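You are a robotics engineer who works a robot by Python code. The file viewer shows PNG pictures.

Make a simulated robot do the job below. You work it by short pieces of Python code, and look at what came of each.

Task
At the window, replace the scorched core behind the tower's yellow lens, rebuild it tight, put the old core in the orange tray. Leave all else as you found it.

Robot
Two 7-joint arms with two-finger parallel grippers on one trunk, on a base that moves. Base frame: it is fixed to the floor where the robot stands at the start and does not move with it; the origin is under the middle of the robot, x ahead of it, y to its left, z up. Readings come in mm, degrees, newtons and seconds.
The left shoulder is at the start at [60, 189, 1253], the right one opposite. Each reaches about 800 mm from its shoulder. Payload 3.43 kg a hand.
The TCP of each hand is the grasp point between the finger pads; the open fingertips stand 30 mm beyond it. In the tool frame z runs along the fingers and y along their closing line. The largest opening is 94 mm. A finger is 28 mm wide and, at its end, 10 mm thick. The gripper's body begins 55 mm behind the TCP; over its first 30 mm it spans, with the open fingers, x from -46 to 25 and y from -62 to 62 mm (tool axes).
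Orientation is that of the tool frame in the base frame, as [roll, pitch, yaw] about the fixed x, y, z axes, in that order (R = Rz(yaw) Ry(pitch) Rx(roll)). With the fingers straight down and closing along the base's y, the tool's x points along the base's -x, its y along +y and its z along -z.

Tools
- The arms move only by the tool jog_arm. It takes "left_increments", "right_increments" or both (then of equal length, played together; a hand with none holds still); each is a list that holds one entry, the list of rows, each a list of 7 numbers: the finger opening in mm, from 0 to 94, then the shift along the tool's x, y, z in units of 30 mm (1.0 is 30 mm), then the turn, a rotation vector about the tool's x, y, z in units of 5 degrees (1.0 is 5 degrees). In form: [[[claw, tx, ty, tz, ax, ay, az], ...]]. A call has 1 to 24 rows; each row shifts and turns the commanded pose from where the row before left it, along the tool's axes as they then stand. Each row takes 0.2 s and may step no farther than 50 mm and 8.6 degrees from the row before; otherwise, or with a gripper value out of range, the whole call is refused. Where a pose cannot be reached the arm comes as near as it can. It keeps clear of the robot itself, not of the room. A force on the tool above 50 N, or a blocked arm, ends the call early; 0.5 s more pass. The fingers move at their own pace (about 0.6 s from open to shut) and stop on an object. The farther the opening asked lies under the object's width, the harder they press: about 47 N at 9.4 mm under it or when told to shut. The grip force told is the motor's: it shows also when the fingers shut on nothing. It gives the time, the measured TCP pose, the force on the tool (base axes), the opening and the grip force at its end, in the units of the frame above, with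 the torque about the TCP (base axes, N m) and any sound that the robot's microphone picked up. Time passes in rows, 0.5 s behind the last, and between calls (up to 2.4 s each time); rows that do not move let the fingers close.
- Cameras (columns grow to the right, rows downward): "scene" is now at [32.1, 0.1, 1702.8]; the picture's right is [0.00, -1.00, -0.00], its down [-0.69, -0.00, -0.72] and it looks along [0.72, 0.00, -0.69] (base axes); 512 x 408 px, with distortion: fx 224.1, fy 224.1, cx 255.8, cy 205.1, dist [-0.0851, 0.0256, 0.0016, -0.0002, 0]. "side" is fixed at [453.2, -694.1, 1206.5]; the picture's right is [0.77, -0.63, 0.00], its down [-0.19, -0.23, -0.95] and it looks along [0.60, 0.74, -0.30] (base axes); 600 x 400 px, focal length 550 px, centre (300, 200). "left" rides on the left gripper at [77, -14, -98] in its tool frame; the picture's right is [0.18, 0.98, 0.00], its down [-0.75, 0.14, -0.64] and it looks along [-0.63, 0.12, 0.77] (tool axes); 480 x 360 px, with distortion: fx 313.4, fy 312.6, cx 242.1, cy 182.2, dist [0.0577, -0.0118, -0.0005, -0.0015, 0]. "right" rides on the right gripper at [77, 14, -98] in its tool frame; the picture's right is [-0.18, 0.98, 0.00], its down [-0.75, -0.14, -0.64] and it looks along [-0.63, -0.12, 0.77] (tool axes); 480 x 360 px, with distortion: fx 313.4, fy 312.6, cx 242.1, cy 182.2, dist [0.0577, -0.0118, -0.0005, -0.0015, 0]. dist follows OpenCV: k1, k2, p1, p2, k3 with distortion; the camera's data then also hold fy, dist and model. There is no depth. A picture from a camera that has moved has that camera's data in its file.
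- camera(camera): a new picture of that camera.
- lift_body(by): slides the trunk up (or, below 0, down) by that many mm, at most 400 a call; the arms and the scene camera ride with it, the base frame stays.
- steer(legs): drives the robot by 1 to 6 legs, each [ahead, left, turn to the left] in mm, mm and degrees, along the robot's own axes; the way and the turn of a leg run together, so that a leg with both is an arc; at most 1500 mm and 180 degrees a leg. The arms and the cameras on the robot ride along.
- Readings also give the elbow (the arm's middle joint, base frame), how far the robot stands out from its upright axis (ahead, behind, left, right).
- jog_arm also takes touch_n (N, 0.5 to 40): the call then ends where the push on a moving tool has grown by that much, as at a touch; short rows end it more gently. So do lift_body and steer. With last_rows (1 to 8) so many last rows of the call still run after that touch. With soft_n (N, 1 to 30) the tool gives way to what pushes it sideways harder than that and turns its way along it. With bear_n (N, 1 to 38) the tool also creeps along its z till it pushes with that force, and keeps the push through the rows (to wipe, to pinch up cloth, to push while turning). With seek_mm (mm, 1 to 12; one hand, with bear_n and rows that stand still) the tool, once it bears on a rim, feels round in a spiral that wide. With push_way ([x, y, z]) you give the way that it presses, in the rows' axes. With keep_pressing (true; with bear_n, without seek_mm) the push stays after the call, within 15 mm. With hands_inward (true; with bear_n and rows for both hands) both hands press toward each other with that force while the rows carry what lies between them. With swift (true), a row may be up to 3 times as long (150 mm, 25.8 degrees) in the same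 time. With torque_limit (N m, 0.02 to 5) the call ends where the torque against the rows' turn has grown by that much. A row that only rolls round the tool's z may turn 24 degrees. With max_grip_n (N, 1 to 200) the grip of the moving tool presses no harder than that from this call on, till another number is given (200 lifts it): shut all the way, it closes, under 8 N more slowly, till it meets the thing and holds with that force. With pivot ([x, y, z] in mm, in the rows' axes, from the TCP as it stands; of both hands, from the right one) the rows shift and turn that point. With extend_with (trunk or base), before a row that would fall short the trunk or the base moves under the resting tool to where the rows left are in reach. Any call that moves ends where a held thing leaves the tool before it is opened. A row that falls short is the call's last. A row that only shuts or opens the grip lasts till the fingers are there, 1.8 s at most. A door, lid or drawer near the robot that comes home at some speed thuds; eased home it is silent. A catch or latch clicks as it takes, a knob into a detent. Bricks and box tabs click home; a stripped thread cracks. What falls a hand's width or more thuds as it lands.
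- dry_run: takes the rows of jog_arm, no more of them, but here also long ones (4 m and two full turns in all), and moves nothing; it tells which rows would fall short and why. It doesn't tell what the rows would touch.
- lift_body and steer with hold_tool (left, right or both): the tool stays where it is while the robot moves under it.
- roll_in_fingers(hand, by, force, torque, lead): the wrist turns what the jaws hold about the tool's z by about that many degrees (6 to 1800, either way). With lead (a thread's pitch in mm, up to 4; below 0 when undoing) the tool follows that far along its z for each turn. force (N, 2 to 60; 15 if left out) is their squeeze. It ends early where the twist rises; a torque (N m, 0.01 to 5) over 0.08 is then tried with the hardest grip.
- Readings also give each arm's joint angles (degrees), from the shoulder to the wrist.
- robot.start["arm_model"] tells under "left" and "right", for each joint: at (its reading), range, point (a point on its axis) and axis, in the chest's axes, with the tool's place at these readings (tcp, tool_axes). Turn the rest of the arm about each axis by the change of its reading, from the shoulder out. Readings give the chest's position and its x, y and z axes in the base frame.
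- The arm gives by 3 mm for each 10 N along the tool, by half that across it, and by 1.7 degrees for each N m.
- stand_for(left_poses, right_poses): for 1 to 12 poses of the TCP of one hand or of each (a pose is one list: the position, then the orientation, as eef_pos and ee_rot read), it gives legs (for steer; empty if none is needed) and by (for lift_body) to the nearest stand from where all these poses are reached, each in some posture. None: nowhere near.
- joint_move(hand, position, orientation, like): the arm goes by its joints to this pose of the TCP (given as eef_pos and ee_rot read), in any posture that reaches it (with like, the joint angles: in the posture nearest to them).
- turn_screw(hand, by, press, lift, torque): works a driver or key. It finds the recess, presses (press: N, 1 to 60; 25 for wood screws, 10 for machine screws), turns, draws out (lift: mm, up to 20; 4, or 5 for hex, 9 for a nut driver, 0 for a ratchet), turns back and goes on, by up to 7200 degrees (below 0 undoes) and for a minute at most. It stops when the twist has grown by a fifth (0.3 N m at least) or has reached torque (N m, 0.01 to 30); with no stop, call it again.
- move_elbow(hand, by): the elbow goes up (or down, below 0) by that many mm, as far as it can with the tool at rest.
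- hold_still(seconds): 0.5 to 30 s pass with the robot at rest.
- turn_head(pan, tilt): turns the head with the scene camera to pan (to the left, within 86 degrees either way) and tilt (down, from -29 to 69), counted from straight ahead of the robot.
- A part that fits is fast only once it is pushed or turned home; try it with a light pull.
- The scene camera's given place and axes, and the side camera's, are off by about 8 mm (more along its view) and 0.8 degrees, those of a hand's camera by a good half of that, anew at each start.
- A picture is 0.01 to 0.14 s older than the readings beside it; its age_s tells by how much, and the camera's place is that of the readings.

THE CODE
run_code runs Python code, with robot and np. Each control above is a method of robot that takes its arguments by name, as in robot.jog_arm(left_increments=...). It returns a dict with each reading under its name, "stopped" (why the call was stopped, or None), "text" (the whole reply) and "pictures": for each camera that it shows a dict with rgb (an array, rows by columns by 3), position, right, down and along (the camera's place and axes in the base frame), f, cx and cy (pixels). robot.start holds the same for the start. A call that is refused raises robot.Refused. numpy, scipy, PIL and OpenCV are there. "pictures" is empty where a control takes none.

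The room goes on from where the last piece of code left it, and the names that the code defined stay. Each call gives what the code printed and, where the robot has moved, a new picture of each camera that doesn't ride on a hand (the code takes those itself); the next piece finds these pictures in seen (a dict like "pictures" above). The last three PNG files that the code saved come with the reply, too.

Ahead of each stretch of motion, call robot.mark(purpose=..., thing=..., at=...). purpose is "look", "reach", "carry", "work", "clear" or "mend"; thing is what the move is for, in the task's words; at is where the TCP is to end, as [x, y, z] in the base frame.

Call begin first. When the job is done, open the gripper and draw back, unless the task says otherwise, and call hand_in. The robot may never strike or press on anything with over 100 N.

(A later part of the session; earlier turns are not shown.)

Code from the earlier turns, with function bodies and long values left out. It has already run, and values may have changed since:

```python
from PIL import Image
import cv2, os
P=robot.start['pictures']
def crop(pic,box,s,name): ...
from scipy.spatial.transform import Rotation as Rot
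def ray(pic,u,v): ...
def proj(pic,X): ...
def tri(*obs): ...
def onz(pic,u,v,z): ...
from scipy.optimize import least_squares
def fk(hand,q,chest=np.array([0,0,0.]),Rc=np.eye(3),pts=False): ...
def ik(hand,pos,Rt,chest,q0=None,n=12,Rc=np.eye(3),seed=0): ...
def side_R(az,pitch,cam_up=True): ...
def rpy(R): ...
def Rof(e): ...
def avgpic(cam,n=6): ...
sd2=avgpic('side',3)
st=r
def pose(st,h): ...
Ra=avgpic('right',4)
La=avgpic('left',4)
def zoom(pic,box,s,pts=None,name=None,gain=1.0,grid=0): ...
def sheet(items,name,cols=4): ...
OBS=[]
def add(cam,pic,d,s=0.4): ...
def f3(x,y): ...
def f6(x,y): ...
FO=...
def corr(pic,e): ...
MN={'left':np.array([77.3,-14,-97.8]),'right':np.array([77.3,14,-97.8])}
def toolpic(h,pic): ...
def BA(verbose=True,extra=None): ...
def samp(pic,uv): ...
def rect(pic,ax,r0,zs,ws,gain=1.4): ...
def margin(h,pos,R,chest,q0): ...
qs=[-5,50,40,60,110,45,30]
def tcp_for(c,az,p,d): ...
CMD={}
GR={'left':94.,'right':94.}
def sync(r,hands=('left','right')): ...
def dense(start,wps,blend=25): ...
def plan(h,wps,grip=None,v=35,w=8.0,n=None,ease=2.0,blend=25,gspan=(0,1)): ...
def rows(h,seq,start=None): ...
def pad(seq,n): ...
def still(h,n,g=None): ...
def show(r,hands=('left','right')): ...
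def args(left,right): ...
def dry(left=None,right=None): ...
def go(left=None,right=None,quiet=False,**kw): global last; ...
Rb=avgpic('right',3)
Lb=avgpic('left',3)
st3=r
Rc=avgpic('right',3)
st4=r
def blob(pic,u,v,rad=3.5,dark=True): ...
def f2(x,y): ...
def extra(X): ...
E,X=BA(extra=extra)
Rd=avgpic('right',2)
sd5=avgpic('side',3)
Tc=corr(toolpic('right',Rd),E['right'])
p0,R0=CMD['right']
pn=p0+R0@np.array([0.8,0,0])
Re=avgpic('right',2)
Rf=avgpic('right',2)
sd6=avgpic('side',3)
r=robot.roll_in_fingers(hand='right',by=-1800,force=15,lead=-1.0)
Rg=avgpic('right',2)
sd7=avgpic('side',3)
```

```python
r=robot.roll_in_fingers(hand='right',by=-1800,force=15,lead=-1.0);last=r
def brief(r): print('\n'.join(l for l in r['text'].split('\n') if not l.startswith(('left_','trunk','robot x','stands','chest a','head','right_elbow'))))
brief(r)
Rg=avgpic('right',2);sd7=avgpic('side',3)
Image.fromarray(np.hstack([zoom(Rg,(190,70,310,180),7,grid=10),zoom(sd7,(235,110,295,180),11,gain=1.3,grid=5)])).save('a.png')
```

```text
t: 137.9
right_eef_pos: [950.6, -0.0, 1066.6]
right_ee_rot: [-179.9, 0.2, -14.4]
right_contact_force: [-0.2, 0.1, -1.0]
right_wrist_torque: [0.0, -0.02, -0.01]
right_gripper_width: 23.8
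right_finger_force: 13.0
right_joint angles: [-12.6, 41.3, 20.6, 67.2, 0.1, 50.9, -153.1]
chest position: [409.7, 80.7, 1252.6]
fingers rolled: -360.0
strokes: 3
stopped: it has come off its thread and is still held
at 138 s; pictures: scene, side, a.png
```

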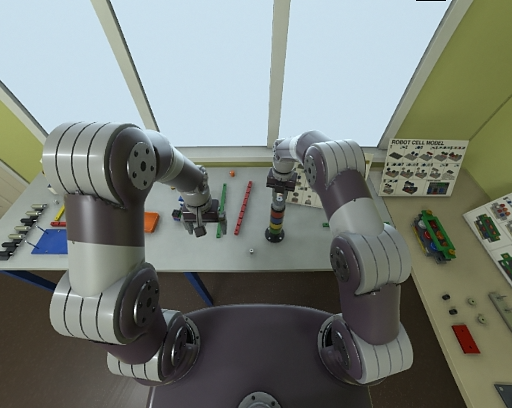

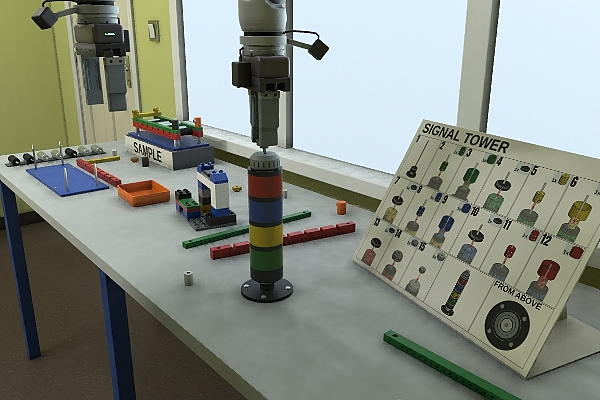

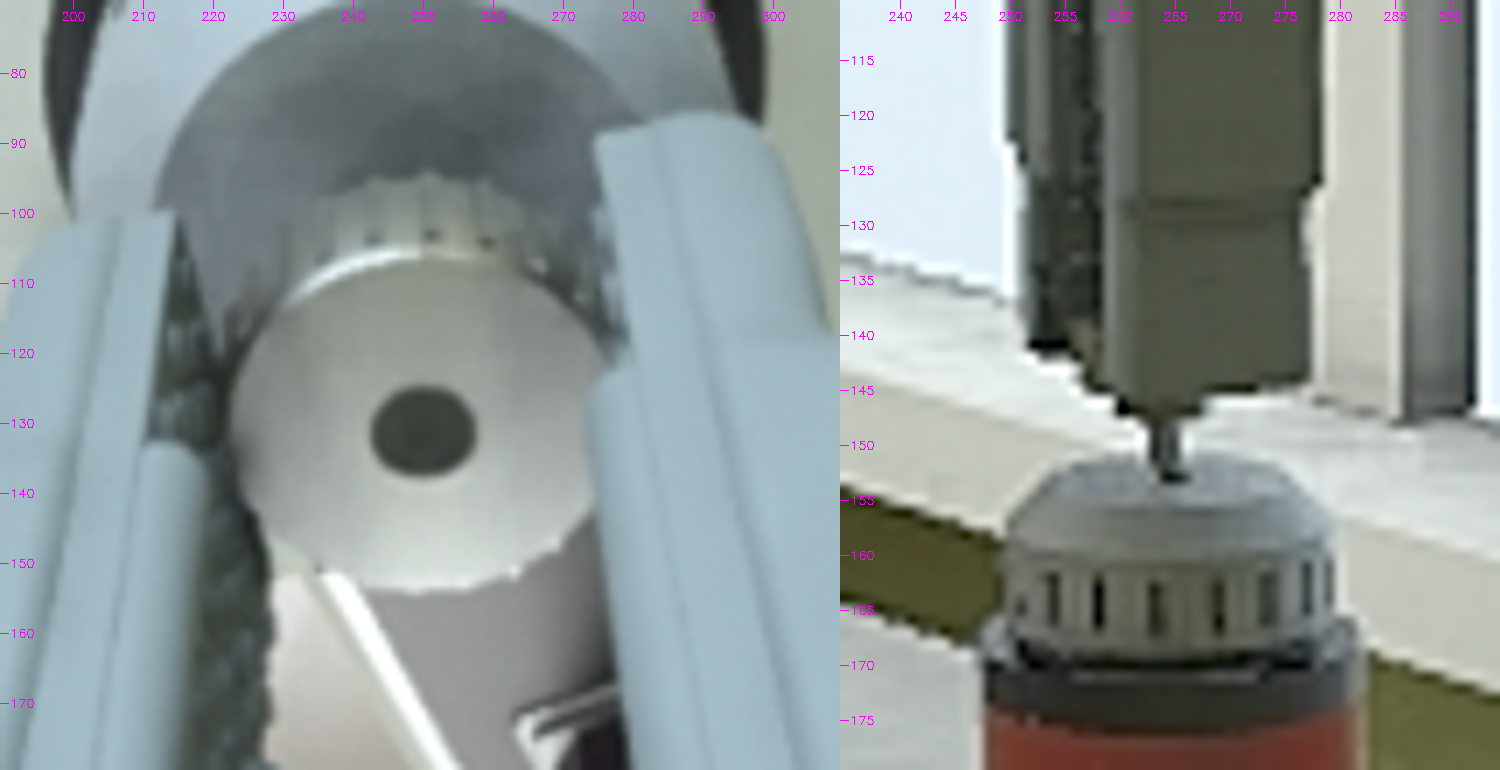

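```python
sync(last,['right']);GR['right']=15
CMD['right']=(np.array([949.7,0.6,1066.4]),side_R(-14.4,90))
ch=np.array([409.7,80.7,1252.6]);qb=[0,50,40,60,-70,-60,-150]
for nm,c,azs in (('tower',[949.4,0.3,897],(50,60,70,80)),('top',[949.4,0.3,1070],(50,60,70,80)),('park',[865,-50,806],(50,60,70,80)),('spare',[903,-437,806],(0,10,20,30))):
    for az in azs: print(nm,az,*margin('right',*tcp_for(c,az,32,15),ch,qb))
for az in (-45,-50,-55):
    for c in ([949.4,.3,889],[949.4,.3,1070],[975,100,1070]):
        print('L',az,c,*margin('left',*tcp_for(c,az,24,16),ch,qs))
    p,R=tcp_for([949.4,.3,889],az,24,16);print('  pre',*margin('left',p-65*R[:,2],R,ch,qs))
```

```text
tower 50 14 [   5.5   46.4   72.6   40.8  -69.   -48.4 -157.6]
tower 60 15 [   7.8   55.2   55.2   49.8  -81.3  -52.6 -156.6]
tower 70 27 [   9.1   58.6   58.6   33.8  -98.1  -57.2 -145.4]
tower 80 15 [   9.5   65.8   58.1   17.  -111.3  -65.5 -136. ]
top 50 15 [   5.5   29.3   35.5   94.7  -69.2  -48.3 -157.3]
top 60 21 [   7.8   33.6   32.8   89.   -85.   -52.  -150.5]
top 70 29 [   9.1   35.6   35.6   77.8  -99.3  -57.5 -143.1]
top 80 35 [   9.5   38.6   38.6   64.8 -110.7  -65.  -137.3]
park 50 6 [  17.1   60.8   85.8   20.9  -75.1  -53.9 -165.7]
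park 60 13 [  18.9   65.1   80.5   16.6  -90.4  -56.3 -158.8]
park 70 16 [  19.4   70.2   70.2   18.7 -102.1  -60.1 -155.6]
park 80 15 [  19.    76.3   61.1   16.9 -112.7  -65.2 -151.7]
spare 0 19 [  53.    83.    41.1   31.8  -69.8  -46.1 -153.1]
spare 10 15 [  55.2   89.5   39.7   16.7  -90.2  -50.3 -138.7]
spare 20 15 [  56.6  101.1   22.2   16.6 -103.1  -57.8 -132.1]
spare 30 -99 [  57.   123.4  -12.3   19.6 -113.8  -67.1 -125.1]
L -45 [949.4, 0.3, 889] 11 [-20.5  54.1  81.6  19.1 146.8  43.7  14.9]
L -45 [949.4, 0.3, 1070] 13 [-20.5  17.3  67.3  68.6 145.8  42.4  16.2]
L -45 [975, 100, 1070] 11 [ -4.2  12.   79.7  55.8 121.4  44.4  30.2]
  pre 1 [-15.9  38.7  85.1  42.9 146.9  54.5   8. ]
L -50 [949.4, 0.3, 889] 11 [-18.1  55.8  80.7  16.4 136.2  44.3  20.3]
L -50 [949.4, 0.3, 1070] 12 [-18.1  17.3  69.6  64.  134.7  42.8  22.4]
L -50 [975, 100, 1070] 8 [ -2.3  13.9  80.2  51.  111.8  46.7  35.7]
  pre 1 [-12.5  40.3  84.2  39.7 136.5  53.9  11.9]
L -55 [949.4, 0.3, 889] 9 [-15.9  57.9  77.9  15.8 126.6  45.9  24.8]
L -55 [949.4, 0.3, 1070] 11 [-15.9  17.2  73.3  57.  123.3  43.6  29.6]
L -55 [975, 100, 1070] 5 [ -0.6  16.5  80.1  45.8 103.1  49.7  40.6]
  pre 1 [ -9.5  42.3  83.4  35.4 126.   53.7  16.7]
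at 138 s; pictures: none, as the robot has not moved
```

```python
for az in (-60,-70,-80):
    for c in ([949.4,.3,889],[949.4,.3,1070],[950,105,1070]):
        print('L',az,c,*margin('left',*tcp_for(c,az,24,16),ch,qb))
    p,R=tcp_for([949.4,.3,889],az,24,16);print('  pre',*margin('left',p-65*R[:,2],R,ch,qb))
p,R=tcp_for([949.4,.3,889],-70,24,16);m,q1=margin('left',p-70*R[:,2],R,ch,qb)
q0=np.array(last['left_joint angles'])
for t in np.linspace(0,1,9):
    pp,RR=fk('left',q0+(q1-q0)*t,ch);print(pp,RR[:,2]*10,pp+RR@[77,-14,-98])
```

```text
L -60 [949.4, 0.3, 889] 15 [ -14.    60.8   64.8   29.7  -58.3  -50.6 -157.1]
L -60 [949.4, 0.3, 1070] 15 [ -13.9   33.1   42.6   80.   -58.1  -50.8 -157.5]
L -60 [950, 105, 1070] 15 [   1.5   33.3   39.9   85.1  -72.4  -57.4 -157.3]
  pre 13 [  -7.    45.3   80.5   32.5  -63.7  -54.5 -158.7]
L -70 [949.4, 0.3, 889] 15 [ -10.9   66.5   63.8   16.9  -77.5  -53.4 -144.6]
L -70 [949.4, 0.3, 1070] 22 [ -10.9   38.3   38.3   75.1  -74.4  -54.5 -149.9]
L -70 [950, 105, 1070] 22 [   3.5   37.8   37.8   77.4  -87.   -61.3 -150.1]
  pre 15 [  -3.5   56.1   58.5   44.1  -77.2  -59.2 -157.1]
L -80 [949.4, 0.3, 889] 15 [  -9.    74.7   51.4   16.9  -90.5  -59.8 -138.7]
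L -80 [949.4, 0.3, 1070] 32 [  -9.    41.2   41.2   62.2  -89.7  -59.8 -140.4]
L -80 [950, 105, 1070] 30 [   4.4   40.8   40.8   63.8  -99.9  -67.3 -142.1]
  pre 16 [  -1.6   63.    63.    18.2  -95.7  -64.1 -140.3]
[ 789.9  236.9 1112.4] [  0.  -0. -10.] [ 712.8  222.8 1210.3]
[ 855.8  245.5 1085.7] [ 1.9  0.4 -9.8] [ 764.5  266.  1169.2]
[ 914.5  241.9 1060.9] [ 3.6  0.3 -9.3] [ 830.4  297.9 1135.2]
[ 961.3  226.2 1036.9] [ 5.  -0.5 -8.6] [ 900.6  308.1 1109.9]
[ 992.3  200.5 1012.8] [ 5.9 -1.9 -7.8] [ 961.1  292.5 1092.1]
[1004.4  167.9  988.7] [ 6.2 -3.6 -7. ] [ 997.9  255.  1078.7]
[996.3 132.9 965. ] [ 5.8 -5.4 -6.1] [1002.1  206.7 1066.2]
[968.3 100.1 942.9] [ 4.8 -7.2 -5.1] [ 972.4  162.1 1051.8]
[922.5  74.1 924. ] [ 3.1 -8.6 -4.1] [ 915.8  133.6 1034.2]
at 138 s; pictures: none, as the robot has not moved
```

```python
robot.mark(purpose="carry",thing="tower's top nut",at=[895,-195,816])
p0,R0=CMD['right'];Rp=side_R(-45,90)
NUT=np.array([895.,-195.])
s=plan('right',[(p0+[0,0,22],R0,9),(p0+[-30,-120,12],side_R(-32,90),50),([*NUT,900],Rp,50),([*NUT,823],Rp)],v=32,ease=3.5)
s=[(p0+[0,0,2],R0,15),(p0+[0,0,6],R0,15)]
CMDs=CMD['right'];CMD['right']=(s[-1][0],R0)
s+=plan('right',[(p0+[0,0,24],R0,8),(p0+[-30,-120,12],side_R(-32,90),50),([*NUT,900],Rp,50),([*NUT,823],Rp)],v=32,ease=3)
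CMD['right']=CMDs
print(np.array([x[0] for x in s]));dry(right=s)
```

```text
[[ 949.7    0.6 1068.4]
 [ 949.7    0.6 1072.4]
 [ 949.7    0.6 1077.5]
 [ 948.3   -5.1 1089.7]
 [ 942.1  -30.  1087.3]
 [ 934.6  -59.8 1084.4]
 [ 927.2  -89.3 1079.6]
 [ 920.2 -115.6 1065.5]
 [ 914.8 -134.4 1041.8]
 [ 910.8 -146.8 1013.8]
 [ 906.9 -158.7  985.7]
 [ 903.  -170.6  957.5]
 [ 899.1 -182.6  929.3]
 [ 896.1 -191.5  899.9]
 [ 895.  -195.   869.3]
 [ 895.  -195.   843.6]
 [ 895.  -195.   828.1]
 [ 895.  -195.   823. ]]
0 18 every row is in reach
at 138 s; pictures: scene, side
```

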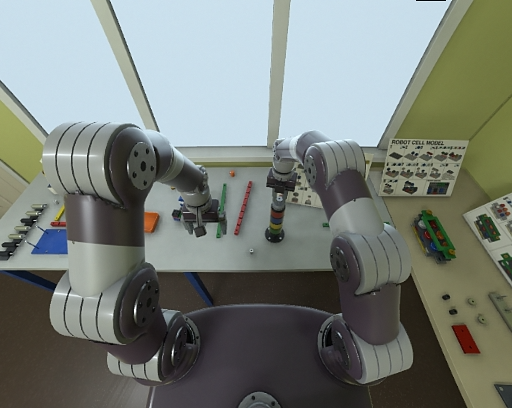

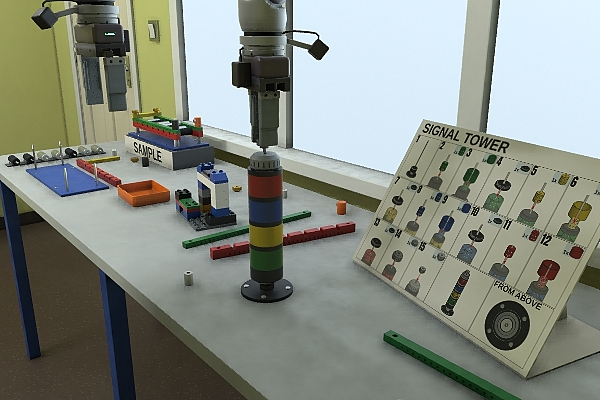

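```python
r=go(right=s)
r=go(right=plan('right',[([*NUT,812],Rp)],n=6,ease=0.01),touch_n=2.5)
Rh=avgpic('right',2);sd8=avgpic('side',3)
zoom(Rh,(150,40,350,200),5,None,'a.png',grid=10);zoom(sd8,(235,130,295,190),12,None,'b.png',gain=1.3,grid=5);
print(Rh['position']-Rp@MN['right'])
```

```text
t 142.0 stopped None chest [410.5, 79.9, 1251.8] {}
right [ 894.7 -196.2  821.1] d [-0.3 -1.2 -1.9] dR [0.0, 0.14, 0.0] F [-0.5, -1.4, -0.8] T [0.0, -0.03, 0.01] w 23.9 22.3 q [11.4, 66.1, 31.1, 59.8, 0.0, 23.1, -146.7]
t 143.4 stopped stopped in row 5 (right hand): the force on the tool changed by as much as was asked; the commanded pose now lies on the row's line, as far along as the tool got chest [410.5, 80.0, 1251.8] {}
right [ 893.5 -194.5  815.2] d [-1.5  0.5  3.2] dR [-0.0, 0.14, 0.1] F [0.3, 0.4, 0.1] T [0.01, -0.02, -0.01] w 23.9 22.6 q [11.5, 67.1, 30.9, 59.1, 0.1, 23.0, -146.8]
STOPPED stopped in row 5 (right hand): the force on the tool changed by as much as was asked; the commanded pose now lies on the row's line, as far along as the tool got
[ 894.5 -194.3  816.5]
at 143 s; pictures: scene, side, a.png, b.png
```

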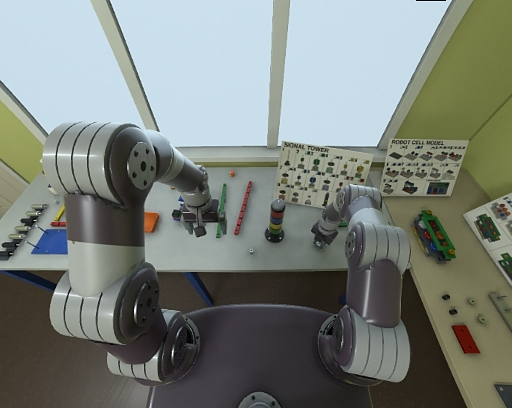

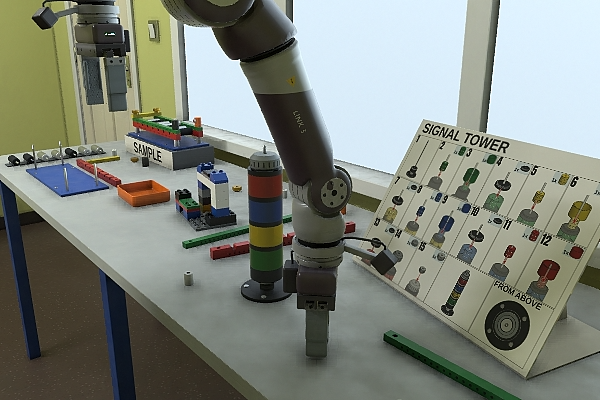

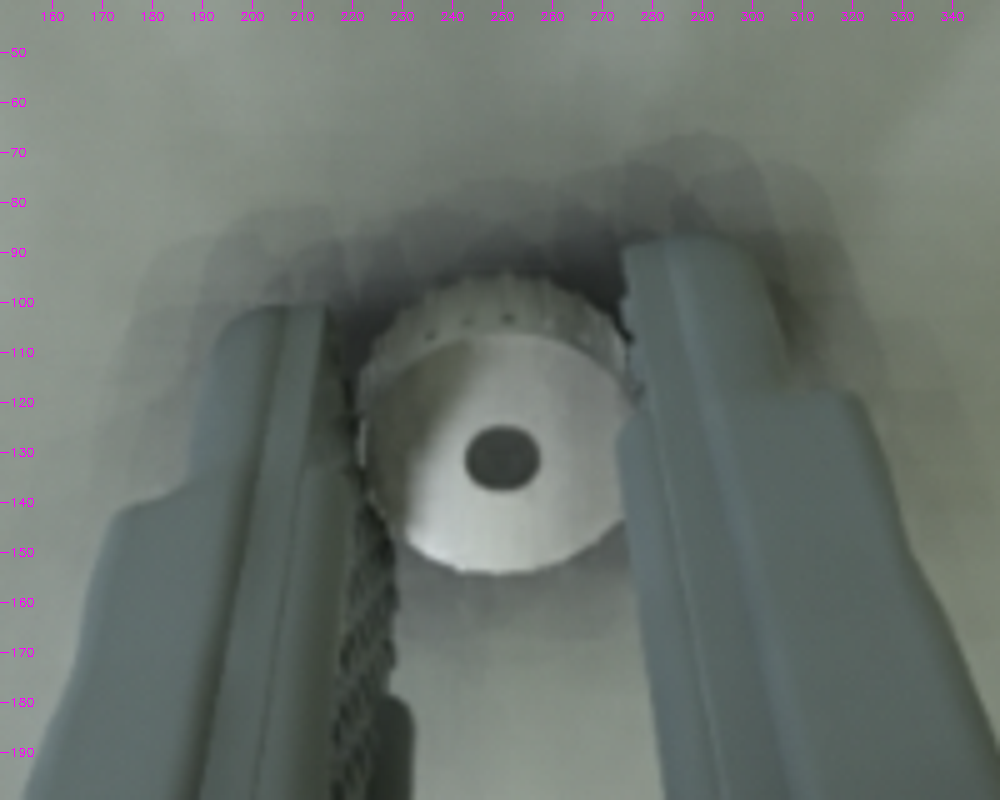

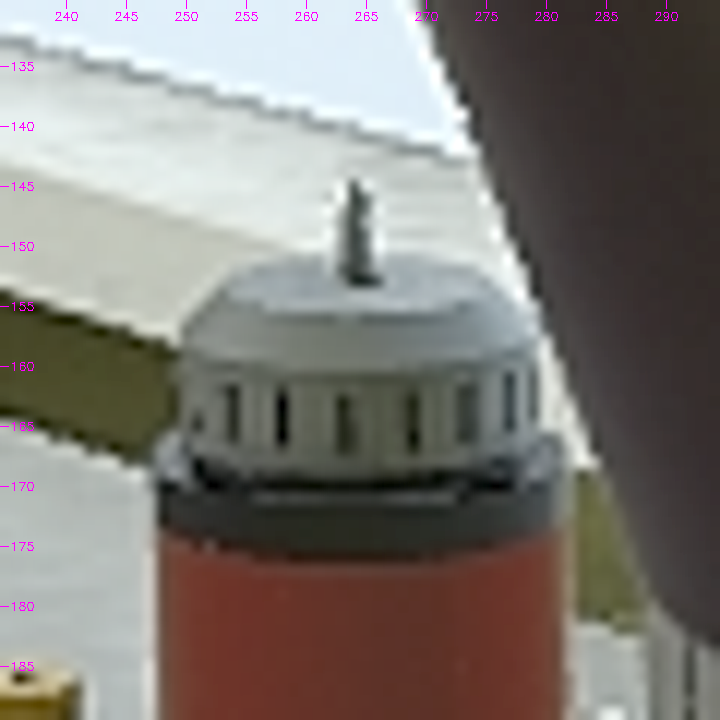

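```python
CMD['right']=(np.array([894.7,-195,815.8]),Rp);NUTP=CMD['right'];Rnut_ref=Rh
robot.mark(purpose="clear",thing="tower's top nut",at=[890,-195,880])
s=still('right',2,44);GR['right']=44
s+=plan('right',[([885,-200,885],Rp)],v=25,ease=2)
r=go(right=s)
AXc=np.array([949.4,0.3])
p,R=tcp_for([*AXc,897],70,32,15);preR=(p-85*R[:,2],R)
m,q1=margin('right',*preR,ch,qb);print(m,q1,preR[0])
def sweep(h,q0,q1,op):
    pts=np.array([[x,y,z] for x in(14,-14) for y in(op/2,op/2+12,-op/2,-op/2-12) for z in(30,0)]+[[x,y,-55] for x in(25,-46) for y in(62,-62,0)]+[[95,0,-98],[77,0,-80]])
    for t in np.linspace(0,1,11):
        pp,RR=fk(h,np.array(q0)+(np.array(q1)-q0)*t,ch);W=pp+pts@RR.T
        print(pp,'min r',np.linalg.norm(W[:,:2]-AXc,axis=1).min().round(),'min z',W[:,2].min().round(),'max x',W[:,0].max().round())
sweep('right',r['right_joint angles'],q1,44);q1R=q1
p,R=tcp_for([*AXc,889],-70,24,16);preL=(p-95*R[:,2],R)
m,q1L=margin('left',*preL,ch,qb);print(m,q1L,preL[0])
sweep('left',r['left_joint angles'],q1L,94)
```

```text
t 145.5 stopped None chest [410.4, 80.0, 1251.8] {}
right [ 883.8 -200.8  884.3] d [-1.2 -0.8 -0.7] dR [-0.0, 0.14, 0.1] F [-0.6, 1.0, 0.2] T [0.0, -0.01, -0.02] w 43.7 0.1 q [12.5, 52.6, 33.7, 70.0, 0.1, 23.9, -147.9]
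20 [  18.9   50.5   50.5   54.7 -103.6  -60.7 -151.6] [920.4 -79.4 950. ]
[ 885.1 -200.2  887. ] min r 135.0 min z 857.0 max x 953.0
[ 911.4 -221.4  886.1] min r 148.0 min z 854.0 max x 975.0
[ 939.1 -232.5  889.7] min r 157.0 min z 856.0 max x 994.0
[ 965.  -233.   896.3] min r 161.0 min z 863.0 max x 1007.0
[ 986.4 -223.3  904.8] min r 161.0 min z 872.0 max x 1016.0
[1000.5 -204.9  913.9] min r 148.0 min z 881.0 max x 1035.0
[1005.4 -180.3  922.6] min r 129.0 min z 890.0 max x 1046.0
[ 999.7 -152.2  930.6] min r 112.0 min z 899.0 max x 1045.0
[ 983.1 -124.   937.5] min r 84.0 min z 907.0 max x 1030.0
[956.1 -98.8 943.8] min r 54.0 min z 914.0 max x 1002.0
[920.4 -79.4 950. ] min r 56.0 min z 922.0 max x 967.0
15 [   0.3   50.7   63.2   45.2  -80.6  -60.7 -157.4] [914.7  95.6 934.1]
[ 789.9  236.9 1112.4] min r 208.0 min z 1082.0 max x 836.0
[ 842.1  247.2 1091.3] min r 195.0 min z 1054.0 max x 899.0
[ 890.3  249.9 1071.8] min r 192.0 min z 1026.0 max x 949.0
[ 932.1  244.7 1053.2] min r 197.0 min z 1000.0 max x 999.0
[ 965.2  232.  1035. ] min r 188.0 min z 978.0 max x 1032.0
[ 987.7  213.  1016.7] min r 156.0 min z 955.0 max x 1051.0
[998.2 189.5 998.4] min r 134.0 min z 936.0 max x 1046.0
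[995.8 163.6 980.4] min r 108.0 min z 922.0 max x 1029.0
[980.5 137.8 963.1] min r 74.0 min z 912.0 max x 1034.0
[953.  114.4 947.4] min r 56.0 min z 908.0 max x 1018.0
[914.7  95.6 934.1] min r 83.0 min z 909.0 max x 981.0
at 146 s; pictures: scene, side
```

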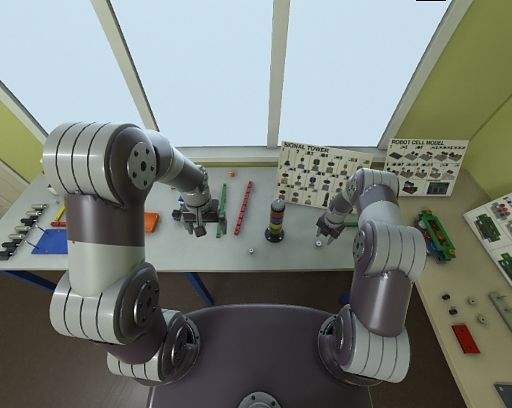

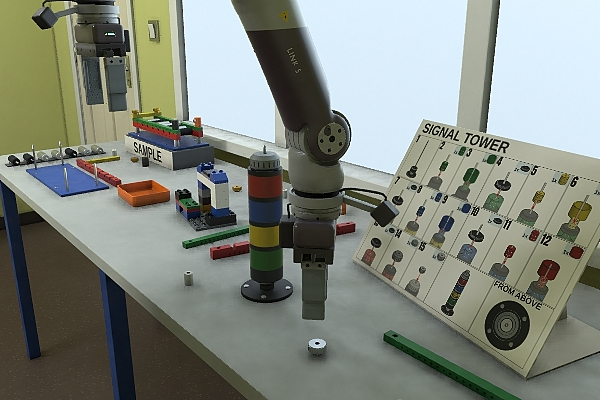

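```python
SD=corr(sd2,E['side'])
def skel(h,q):
    pp,RR,js=fk(h,q,ch,pts=True);ks=js[1:4]+[js[5],pp-55*RR[:,2],pp]
    o=[]
    for a,b,rad in zip(ks[:-1],ks[1:],(60,60,45,50,35)):
        for t in np.linspace(0,1,6):
            x=a+(b-a)*t;dist=(x-SD['position'])@SD['along'];u,v=proj(SD,x)[0];o.append((u,v,rad*550/dist))
    return np.array(o)
for c,az in (([960,-150,897],70),([980,-150,897],80),([990,-170,880],70),([960,-200,880],70),([1000,-130,890],90),([960,-250,870],60)):
    p,R=tcp_for(c,az,32,15);m,q=margin('right',p,R,ch,qb);k=skel('right',q)
    gap=[min([ (abs(u-264)-np.sqrt(max(r_**2-(v-vv)**2,0))) for u,v,r_ in k if abs(v-vv)<r_]+[999]) for vv in (30,60,90,120,150,200,250)]
    print(c,az,m,q,np.round(gap))
```

```text
[960, -150, 897] 70 15 [  26.9   73.2   47.3   16.9 -117.3  -71.3 -134.7] [  8. -14. -24. -25. -18.  48.  46.]
[980, -150, 897] 80 15 [  25.2   95.    16.    16.6 -124.2  -81.6 -129.3] [ 27. -10. -30. -40. -28.  66.  58.]
[990, -170, 880] 70 15 [  27.4   93.1   21.3   16.7 -119.3  -74.6 -129. ] [ 31.  -4. -27. -45. -40.  39.  74.]
[960, -200, 880] 70 15 [  32.    87.5   29.4   16.7 -121.4  -76.3 -133.1] [ 20.  -8. -32. -46. -38.  24.  76.]
[1000, -130, 890] 90 -99 [  21.5  113.4  -12.3   19.6 -127.6  -87.3 -126.8] [ 93.  21. -10. -37. -36.  69.  52.]
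[960, -250, 870] 60 15 [  37.3   89.3   28.4   16.7 -118.4  -72.9 -132.1] [ 32.  -1. -14. -44. -46.   1.  65.]
at 146 s; pictures: none, as the robot has not moved
```

```python
pG,RL=tcp_for([*AXc,889],-70,24,16);preL=(pG-105*RL[:,2],RL)
m,q1L=margin('left',*preL,ch,qb);print(m,q1L)
robot.mark(purpose="reach",thing="yellow lens",at=pG.round().tolist())
r=robot.joint_move(hand='left',position=preL[0].tolist(),orientation=rpy(RL).tolist(),like=q1L.tolist());last=r
CMD['left']=preL;show(r)
Lc=avgpic('left',3);sd9=avgpic('side',3);st9=r
zoom(Lc,(0,0,480,360),3,None,'a.png');zoom(sd9,(130,90,330,310),5,None,'b.png',gain=1.3,grid=10);
print(Lc['position']-RL@MN['left'])
```

```text
15 [   1.6   49.    64.5   45.8  -81.7  -61.1 -157.4]
t 149.3 stopped None chest [410.2, 80.6, 1248.7] {}
left [910.6 104.4 939.3] d [-1.   0.2  1.1] dR [0.35, 0.21, 0.02] F [0.8, -0.8, 0.2] T [-0.02, 0.02, 0.01] w 94.3 0.1 q [1.8, 47.5, 64.7, 47.3, -81.7, -61.0, -157.7]
right [ 884.  -200.9  884.4] d [-1.  -0.9 -0.6] dR [0.07, 0.21, 0.1] F [0.2, -0.2, -0.1] T [-0.02, 0.02, -0.01] w 43.7 0.1 q [12.6, 52.8, 32.1, 71.7, 0.1, 23.6, -147.9]
[910.8 104.3 939.7]
at 149 s; pictures: scene, side, a.png, b.png
```

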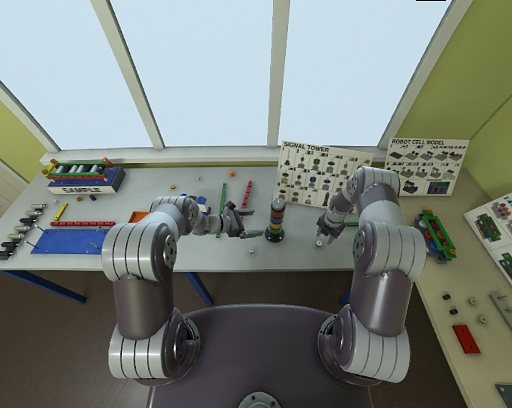

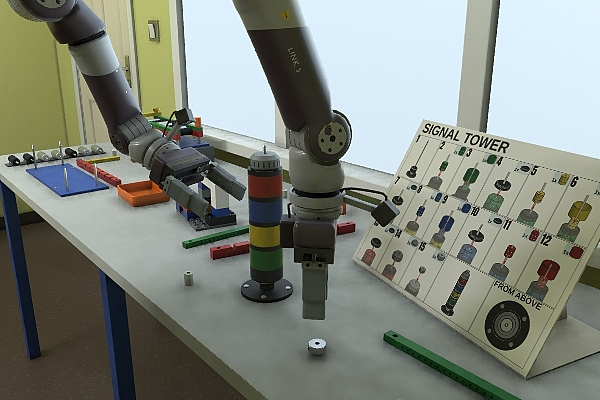

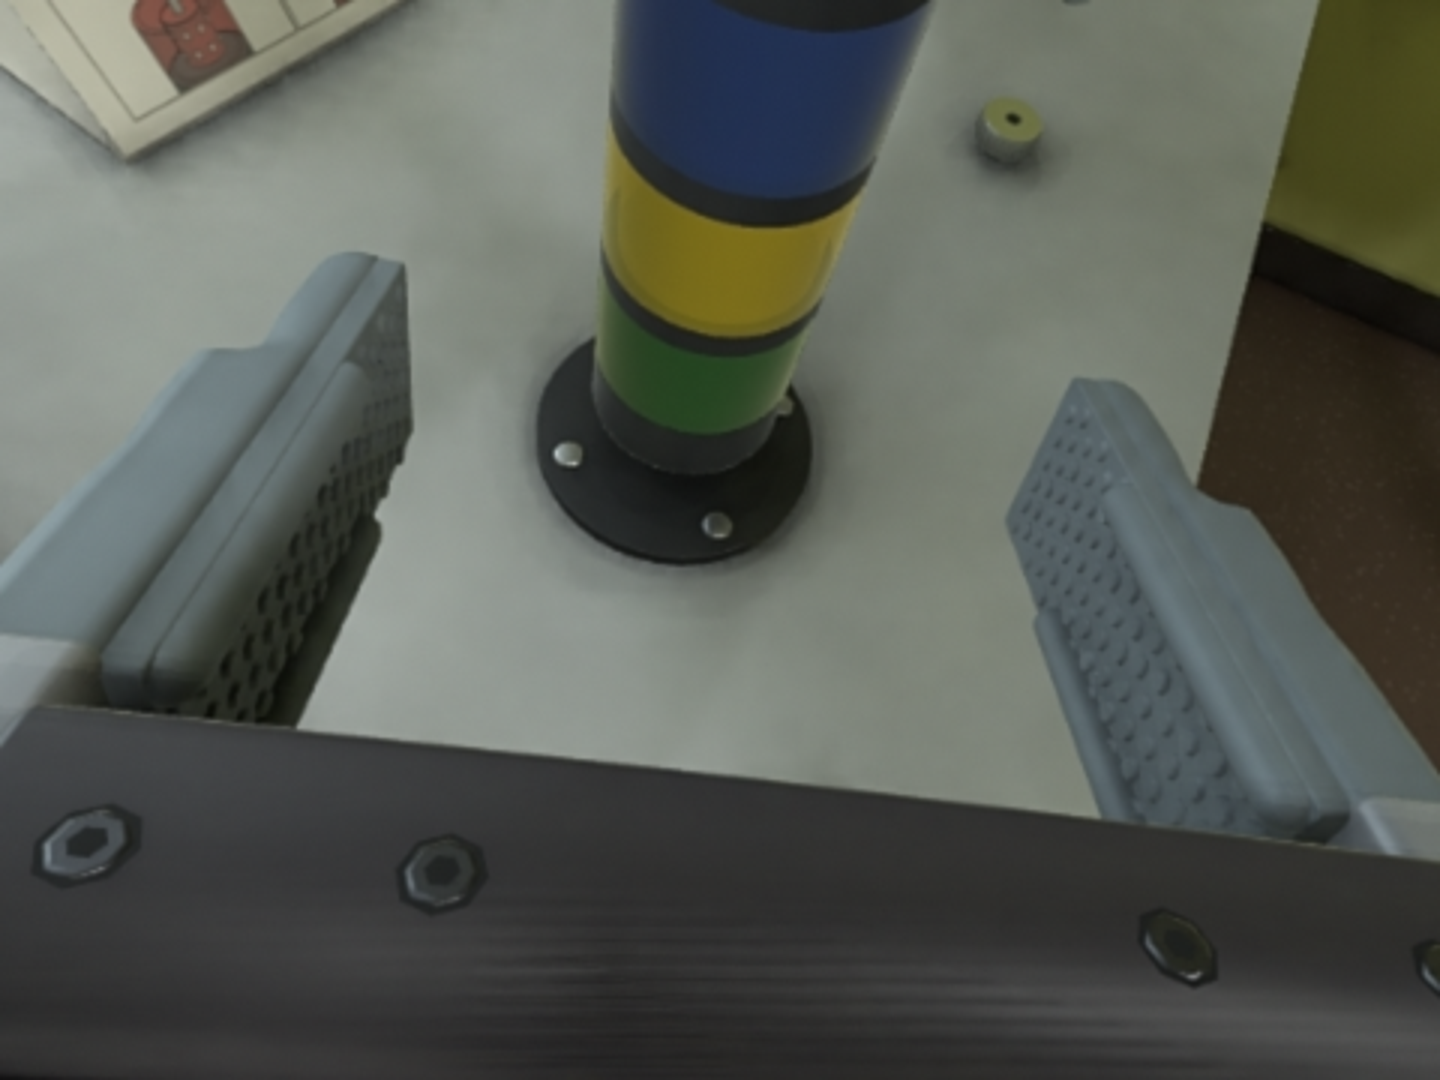

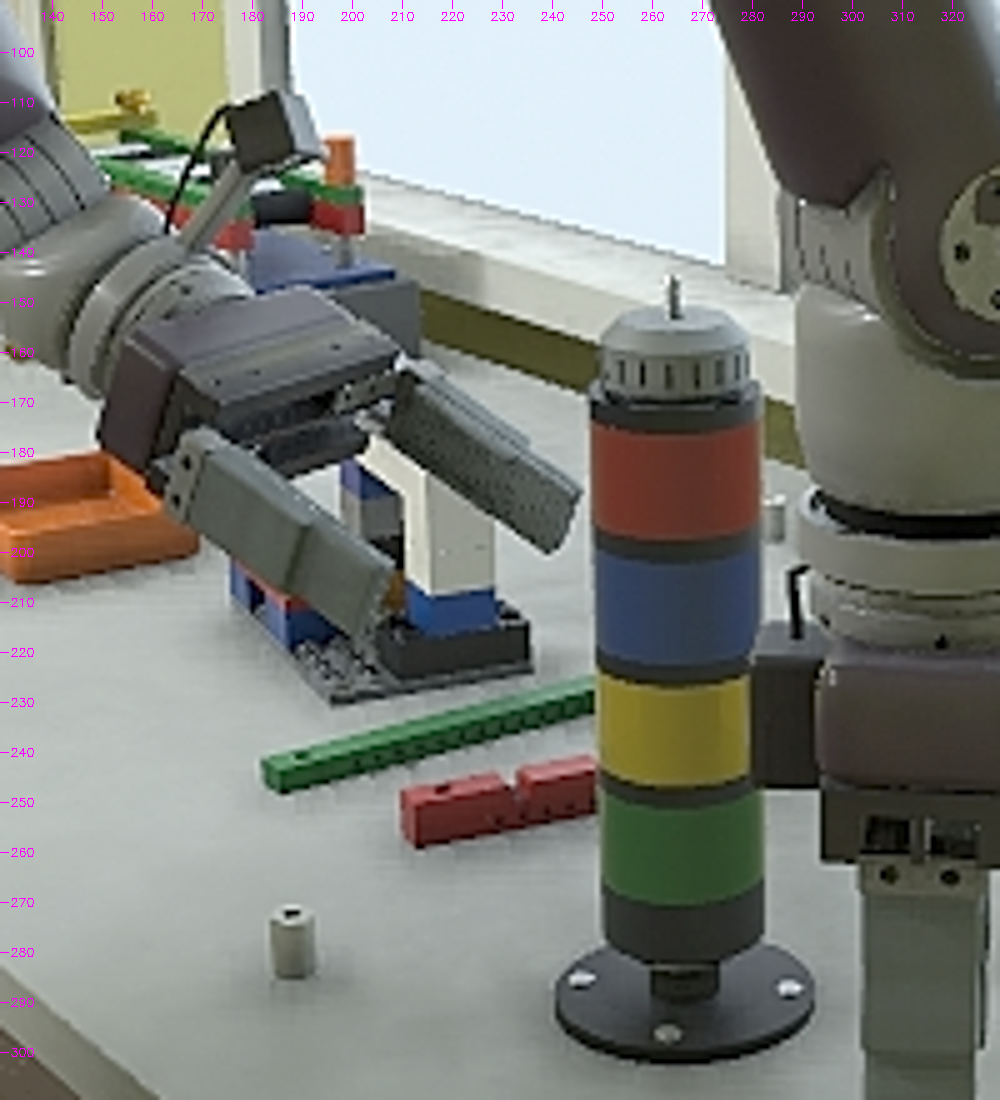

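```python
d={k:blob(Lc,*f3(*p),7.5,False) for k,p in (('S4',(568,454)),('S1',(717,525)))};d['nutp']=blob(Lc,*f3(1013,119),4.5);print(d);add('left',Lc,d,0.6)
add('side',sd9,dict(nutp=blob(sd9,317,343,3)));print(OBS[-1][3:])
for (sx,sy,x,y) in ((1,-1,583,490),(-1,-1,555,553)):
    FO.append(('side',sd9,(Lc['position']-RL@MN['left'],pose(st9,'left')[1]),sx,sy,130+(x+.5)/5-.5,90+(y+.5)/5-.5))
print(CMD['left'][1][:,1])
def extra2(X): return extra(X)+[(X['S1'][2]-X['S4'][2])/.2,(X['nut'][2]-X['nutp'][2]-(1054.4-815.8))/.7,(X['nut'][0]-949.5)/.4,(X['nut'][1]-.7)/.4]
E,X=BA(extra=extra2)
SD=corr(sd2,E['side'])
def edgefit(pic,curves,x0,prior,iters=4,span=4,show=None):
    # curves(x)-> list of (Nx3 points); edges searched along image normal
    x=np.array(x0,float);img=cv2.GaussianBlur(pic['rgb'].astype(np.float32),(0,0),0.7);pp={'rgb':img}
    H,W=img.shape[:2]
    for it in range(iters):
        T=[];N=[];Wt=[]
        for c in curves(x):
            uv=proj(pic,c);t=np.gradient(uv,axis=0);nrm=np.c_[-t[:,1],t[:,0]];nrm/=np.linalg.norm(nrm,axis=1)[:,None]
            sp=span if it<2 else min(span,2);ss=np.arange(-sp,sp+.01,.1)
            for a,n_ in zip(uv,nrm):
                v=samp(pp,a+ss[:,None]*n_);g=np.linalg.norm(v[10:]-v[:-10],axis=1);k=g.argmax();sm=ss[5:-5]
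                w=np.clip(g-.7*g[k],0,None)*(np.abs(sm-sm[k])<1.5);s_=(w*sm).sum()/max(w.sum(),1e-9)
                ok=(3<a[0]<W-3)and(3<a[1]<H-3) and g[k]>3 and 0<k<len(g)-1
                T.append(a+s_*n_);N.append(n_);Wt.append(1.*ok)
        T,N,Wt=np.array(T),np.array(N),np.array(Wt)
        f=lambda x_:np.r_[((proj(pic,np.vstack(curves(x_)))-T)*N).sum(1)*Wt/.3,(x_-x0)/np.array(prior)]
        s=least_squares(f,x,loss='cauchy');x=s.x
    res=s.fun[:len(Wt)][Wt>0]*.3
    return x,np.median(np.abs(res)),int(Wt.sum()),T[Wt>0]
def arc(c,z,r,a0,da,n=25):
    a=np.radians(np.linspace(a0-da,a0+da,n));return np.c_[c[0]+r*np.cos(a),c[1]+r*np.sin(a),np.full(n,z)]
def sil(pic,c,r,z0,z1,side,n=15):
    d=np.array(pic['position'][:2])-c;D=np.linalg.norm(d);a=np.arctan2(d[1],d[0])+side*np.arccos(r/D)
    return np.c_[np.full(n,c[0]+r*np.cos(a)),np.full(n,c[1]+r*np.sin(a)),np.linspace(z0,z1,n)]
def azto(pic,c): d=np.array(pic['position'][:2])-c;return np.degrees(np.arctan2(d[1],d[0]))
def tower_curves(pic,tiers):
    def cv_(x):
        c=x[:2];a0=azto(pic,c);o=[]
        for k in tiers:
            o+=[arc(c,x[2]+42*k,x[3],a0,62),arc(c,x[2]+42*k+x[4],x[3],a0,62)]
            o+=[sil(pic,c,x[3],x[2]+42*k+3,x[2]+42*k+32,s_) for s_ in(1,-1)]
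        return o
    return cv_
for nm,pic,tiers in (('side',corr(sd2,E['side']),(-1,0,1,2)),('left',corr(Lc,E['left']),(-1,0,1))):
    x,rs,n,T=edgefit(pic,tower_curves(pic,tiers),[949.5,0.5,872,27.8,36],[3 if nm=='left' else .7]*2+[5,1,1]);print(nm,np.round(x,2).tolist(),rs,n)
xL=x;zoom(Lc,(170,0,330,200),6,T,'a.png');
```

```text
{'S4': (np.float64(187.68), np.float64(151.18)), 'S1': (np.float64(237.79), np.float64(175.82)), 'nutp': (np.float64(337.29), np.float64(39.15))}
(np.float64(316.77), np.float64(342.82), 0.4)
[-0.9 -0.3  0. ]
cost 21.239559160140626 n 229 finger [13.6 48.4 31. ]
side [4.99, -3.26, -0.43, 0.1, -0.26, -0.26]
scene [-1.82, 0.97, 0.0, -0.97, -0.16, -0.06]
left [-1.64, -1.16, 6.38, -0.08, -0.01, 0.04]
right [-3.03, 2.81, 6.4, -0.56, 0.01, 0.03]
G1 [942.4 258.9 792.7] [0.8 0.9 1. ]
G1b [1242.1  255.9  792.7] [1.8 1.3 1. ]
G2 [ 995.1 -247.4  792.6] [0.7 0.8 1. ]
G2b [ 998.7 -546.6  792.7] [1.6 2.  1. ]
Or [1326.2  218.   811.8] [3.7 3.3 2.3]
R1 [958.6 174.8 800.9] [0.8 0.7 1.1]
R1b [1252.1  118.5  801.2] [3.2 2.9 2.2]
S1 [923.9  25.6 788. ] [0.5 0.5 0.9]
S2 [924.6 -25.6 788. ] [0.5 0.6 0.9]
S3 [975.2 -25.2 788. ] [0.6 0.6 0.9]
S4 [975.4  25.6 788. ] [0.7 0.7 0.9]
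W1 [856.7 105.7 802.6] [0.5 0.5 0.9]
W2 [ 877.6 -359.5  802.6] [0.9 1.2 1. ]
brass [1232.4  535.8  795.2] [3.  2.9 2.2]
core [ 903.4 -437.2  807.9] [1.  1.7 1.6]
nut [ 949.4    0.4 1033.7] [0.3 0.3 0.9]
nutp [ 893.7 -196.8  795.3] [0.9 1.2 0.9]
fingers res [-0.6 -0.5  0.3 -0.2  0.2  0.4 -0.2  0.7 -0.3 -0.2 -0.5  0.4  0.6 -0.4  0.1  0.1  0.9 -0.4  0.6  0.7  0.6  0.8  0.2 -0.2 -2.   0.2 -1.1  0. ]
side [953.27, 5.49, 868.78, 27.59, 34.22] 0.10704765022835597 312
left [949.73, -0.96, 871.74, 27.73, 34.29] 0.14166943036265633 186
at 149 s; pictures: a.png
```

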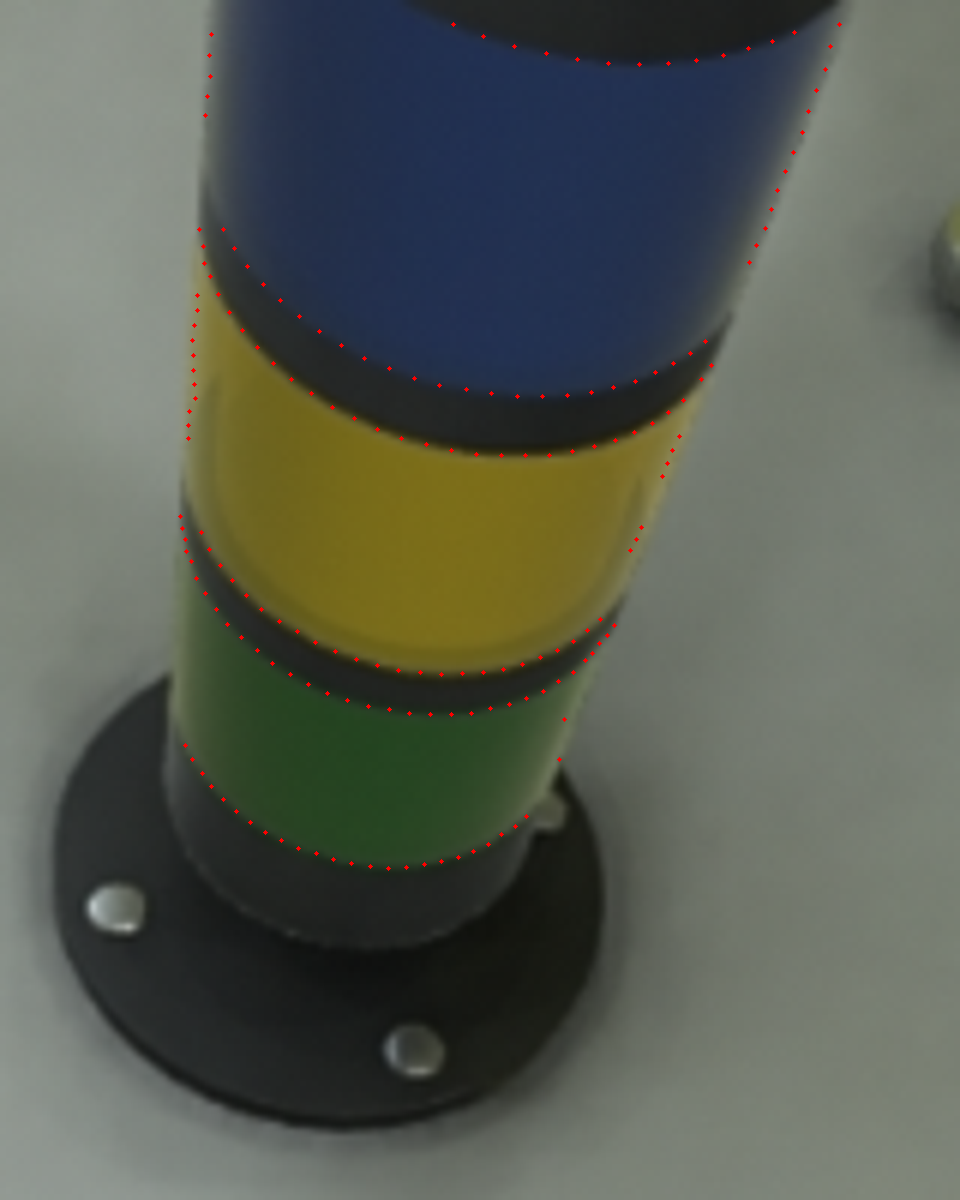

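```python
def camtcp(h,pic):
    C=np.stack([pic['right'],pic['down'],pic['along']],1)
    return np.array(pic['position']),C
def camR(h,pic):
    s=-1 if h=='left' else 1
    return np.stack([pic['right'],pic['down'],pic['along']],1)@MC[h].T
# nominal camera axes in the tool frame, averaged over all readings so far
MC={}
for h,pairs in (('left',((robot.start,P['left']),(st,La),(st3,Lb),(st9,Lc))),('right',((robot.start,P['right']),(st,Ra),(st3,Rb),(st4,Rc)))):
    MC[h]=Rot.from_matrix([pose(s_,h)[1].T@np.stack([p['right'],p['down'],p['along']],1) for s_,p in pairs]).mean().as_matrix()
    print(h,np.round(MC[h].T,4).tolist(),np.mean([pose(s_,h)[1].T@(p['position']-pose(s_,h)[0]) for s_,p in pairs],0))
print(np.degrees(Rot.from_matrix(camR('left',Lc)@RL.T).as_rotvec()).round(2).tolist())
cur=Lc['position']-camR('left',Lc)@MN['left']
tgt=np.array([xL[0],xL[1],891.5])-16*RL[:,2]
print(cur,tgt)
pG=CMD['left'][0]+tgt-cur
r=go(left=plan('left',[(pG,RL)],grip=72,v=22,ease=2.5))
Ld=avgpic('left',3);sd10=avgpic('side',3)
pic=corr(Ld,E['left'])
cur=Ld['position']-camR('left',Ld)@MN['left'];print(cur,np.degrees(Rot.from_matrix(camR('left',Ld)@RL.T).as_rotvec()).round(2).tolist())
zoom(Ld,(0,0,480,360),3,None,'a.png');zoom(sd10,(200,180,310,280),10,None,'b.png',gain=1.3,grid=10);
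```

```text
left [[0.1842, 0.9829, 0.0019], [-0.7539, 0.1426, -0.6413], [-0.6306, 0.1167, 0.7673]] [ 77.5 -14.2 -98.4]
right [[-0.1832, 0.9831, 0.0001], [-0.7531, -0.1403, -0.6428], [-0.6319, -0.1178, 0.7661]] [ 77.4  13.8 -97.5]
[0.22, 0.21, -0.01]
[910.4 104.7 939.5] [944.7  12.8 898. ]
t 151.3 stopped None chest [410.4, 80.3, 1248.7] {}
left [945.1  12.6 895.2] d [-0.8  0.4 -1.6] dR [0.33, 0.25, -0.07] F [-0.2, -1.2, 0.2] T [-0.01, -0.04, 0.01] w 72.0 0.1 q [-11.0, 65.9, 53.2, 34.0, -73.4, -54.6, -151.6]
[945.   13.3 895.6] [0.24, 0.27, -0.16]
at 151 s; pictures: scene, side, a.png, b.png
```

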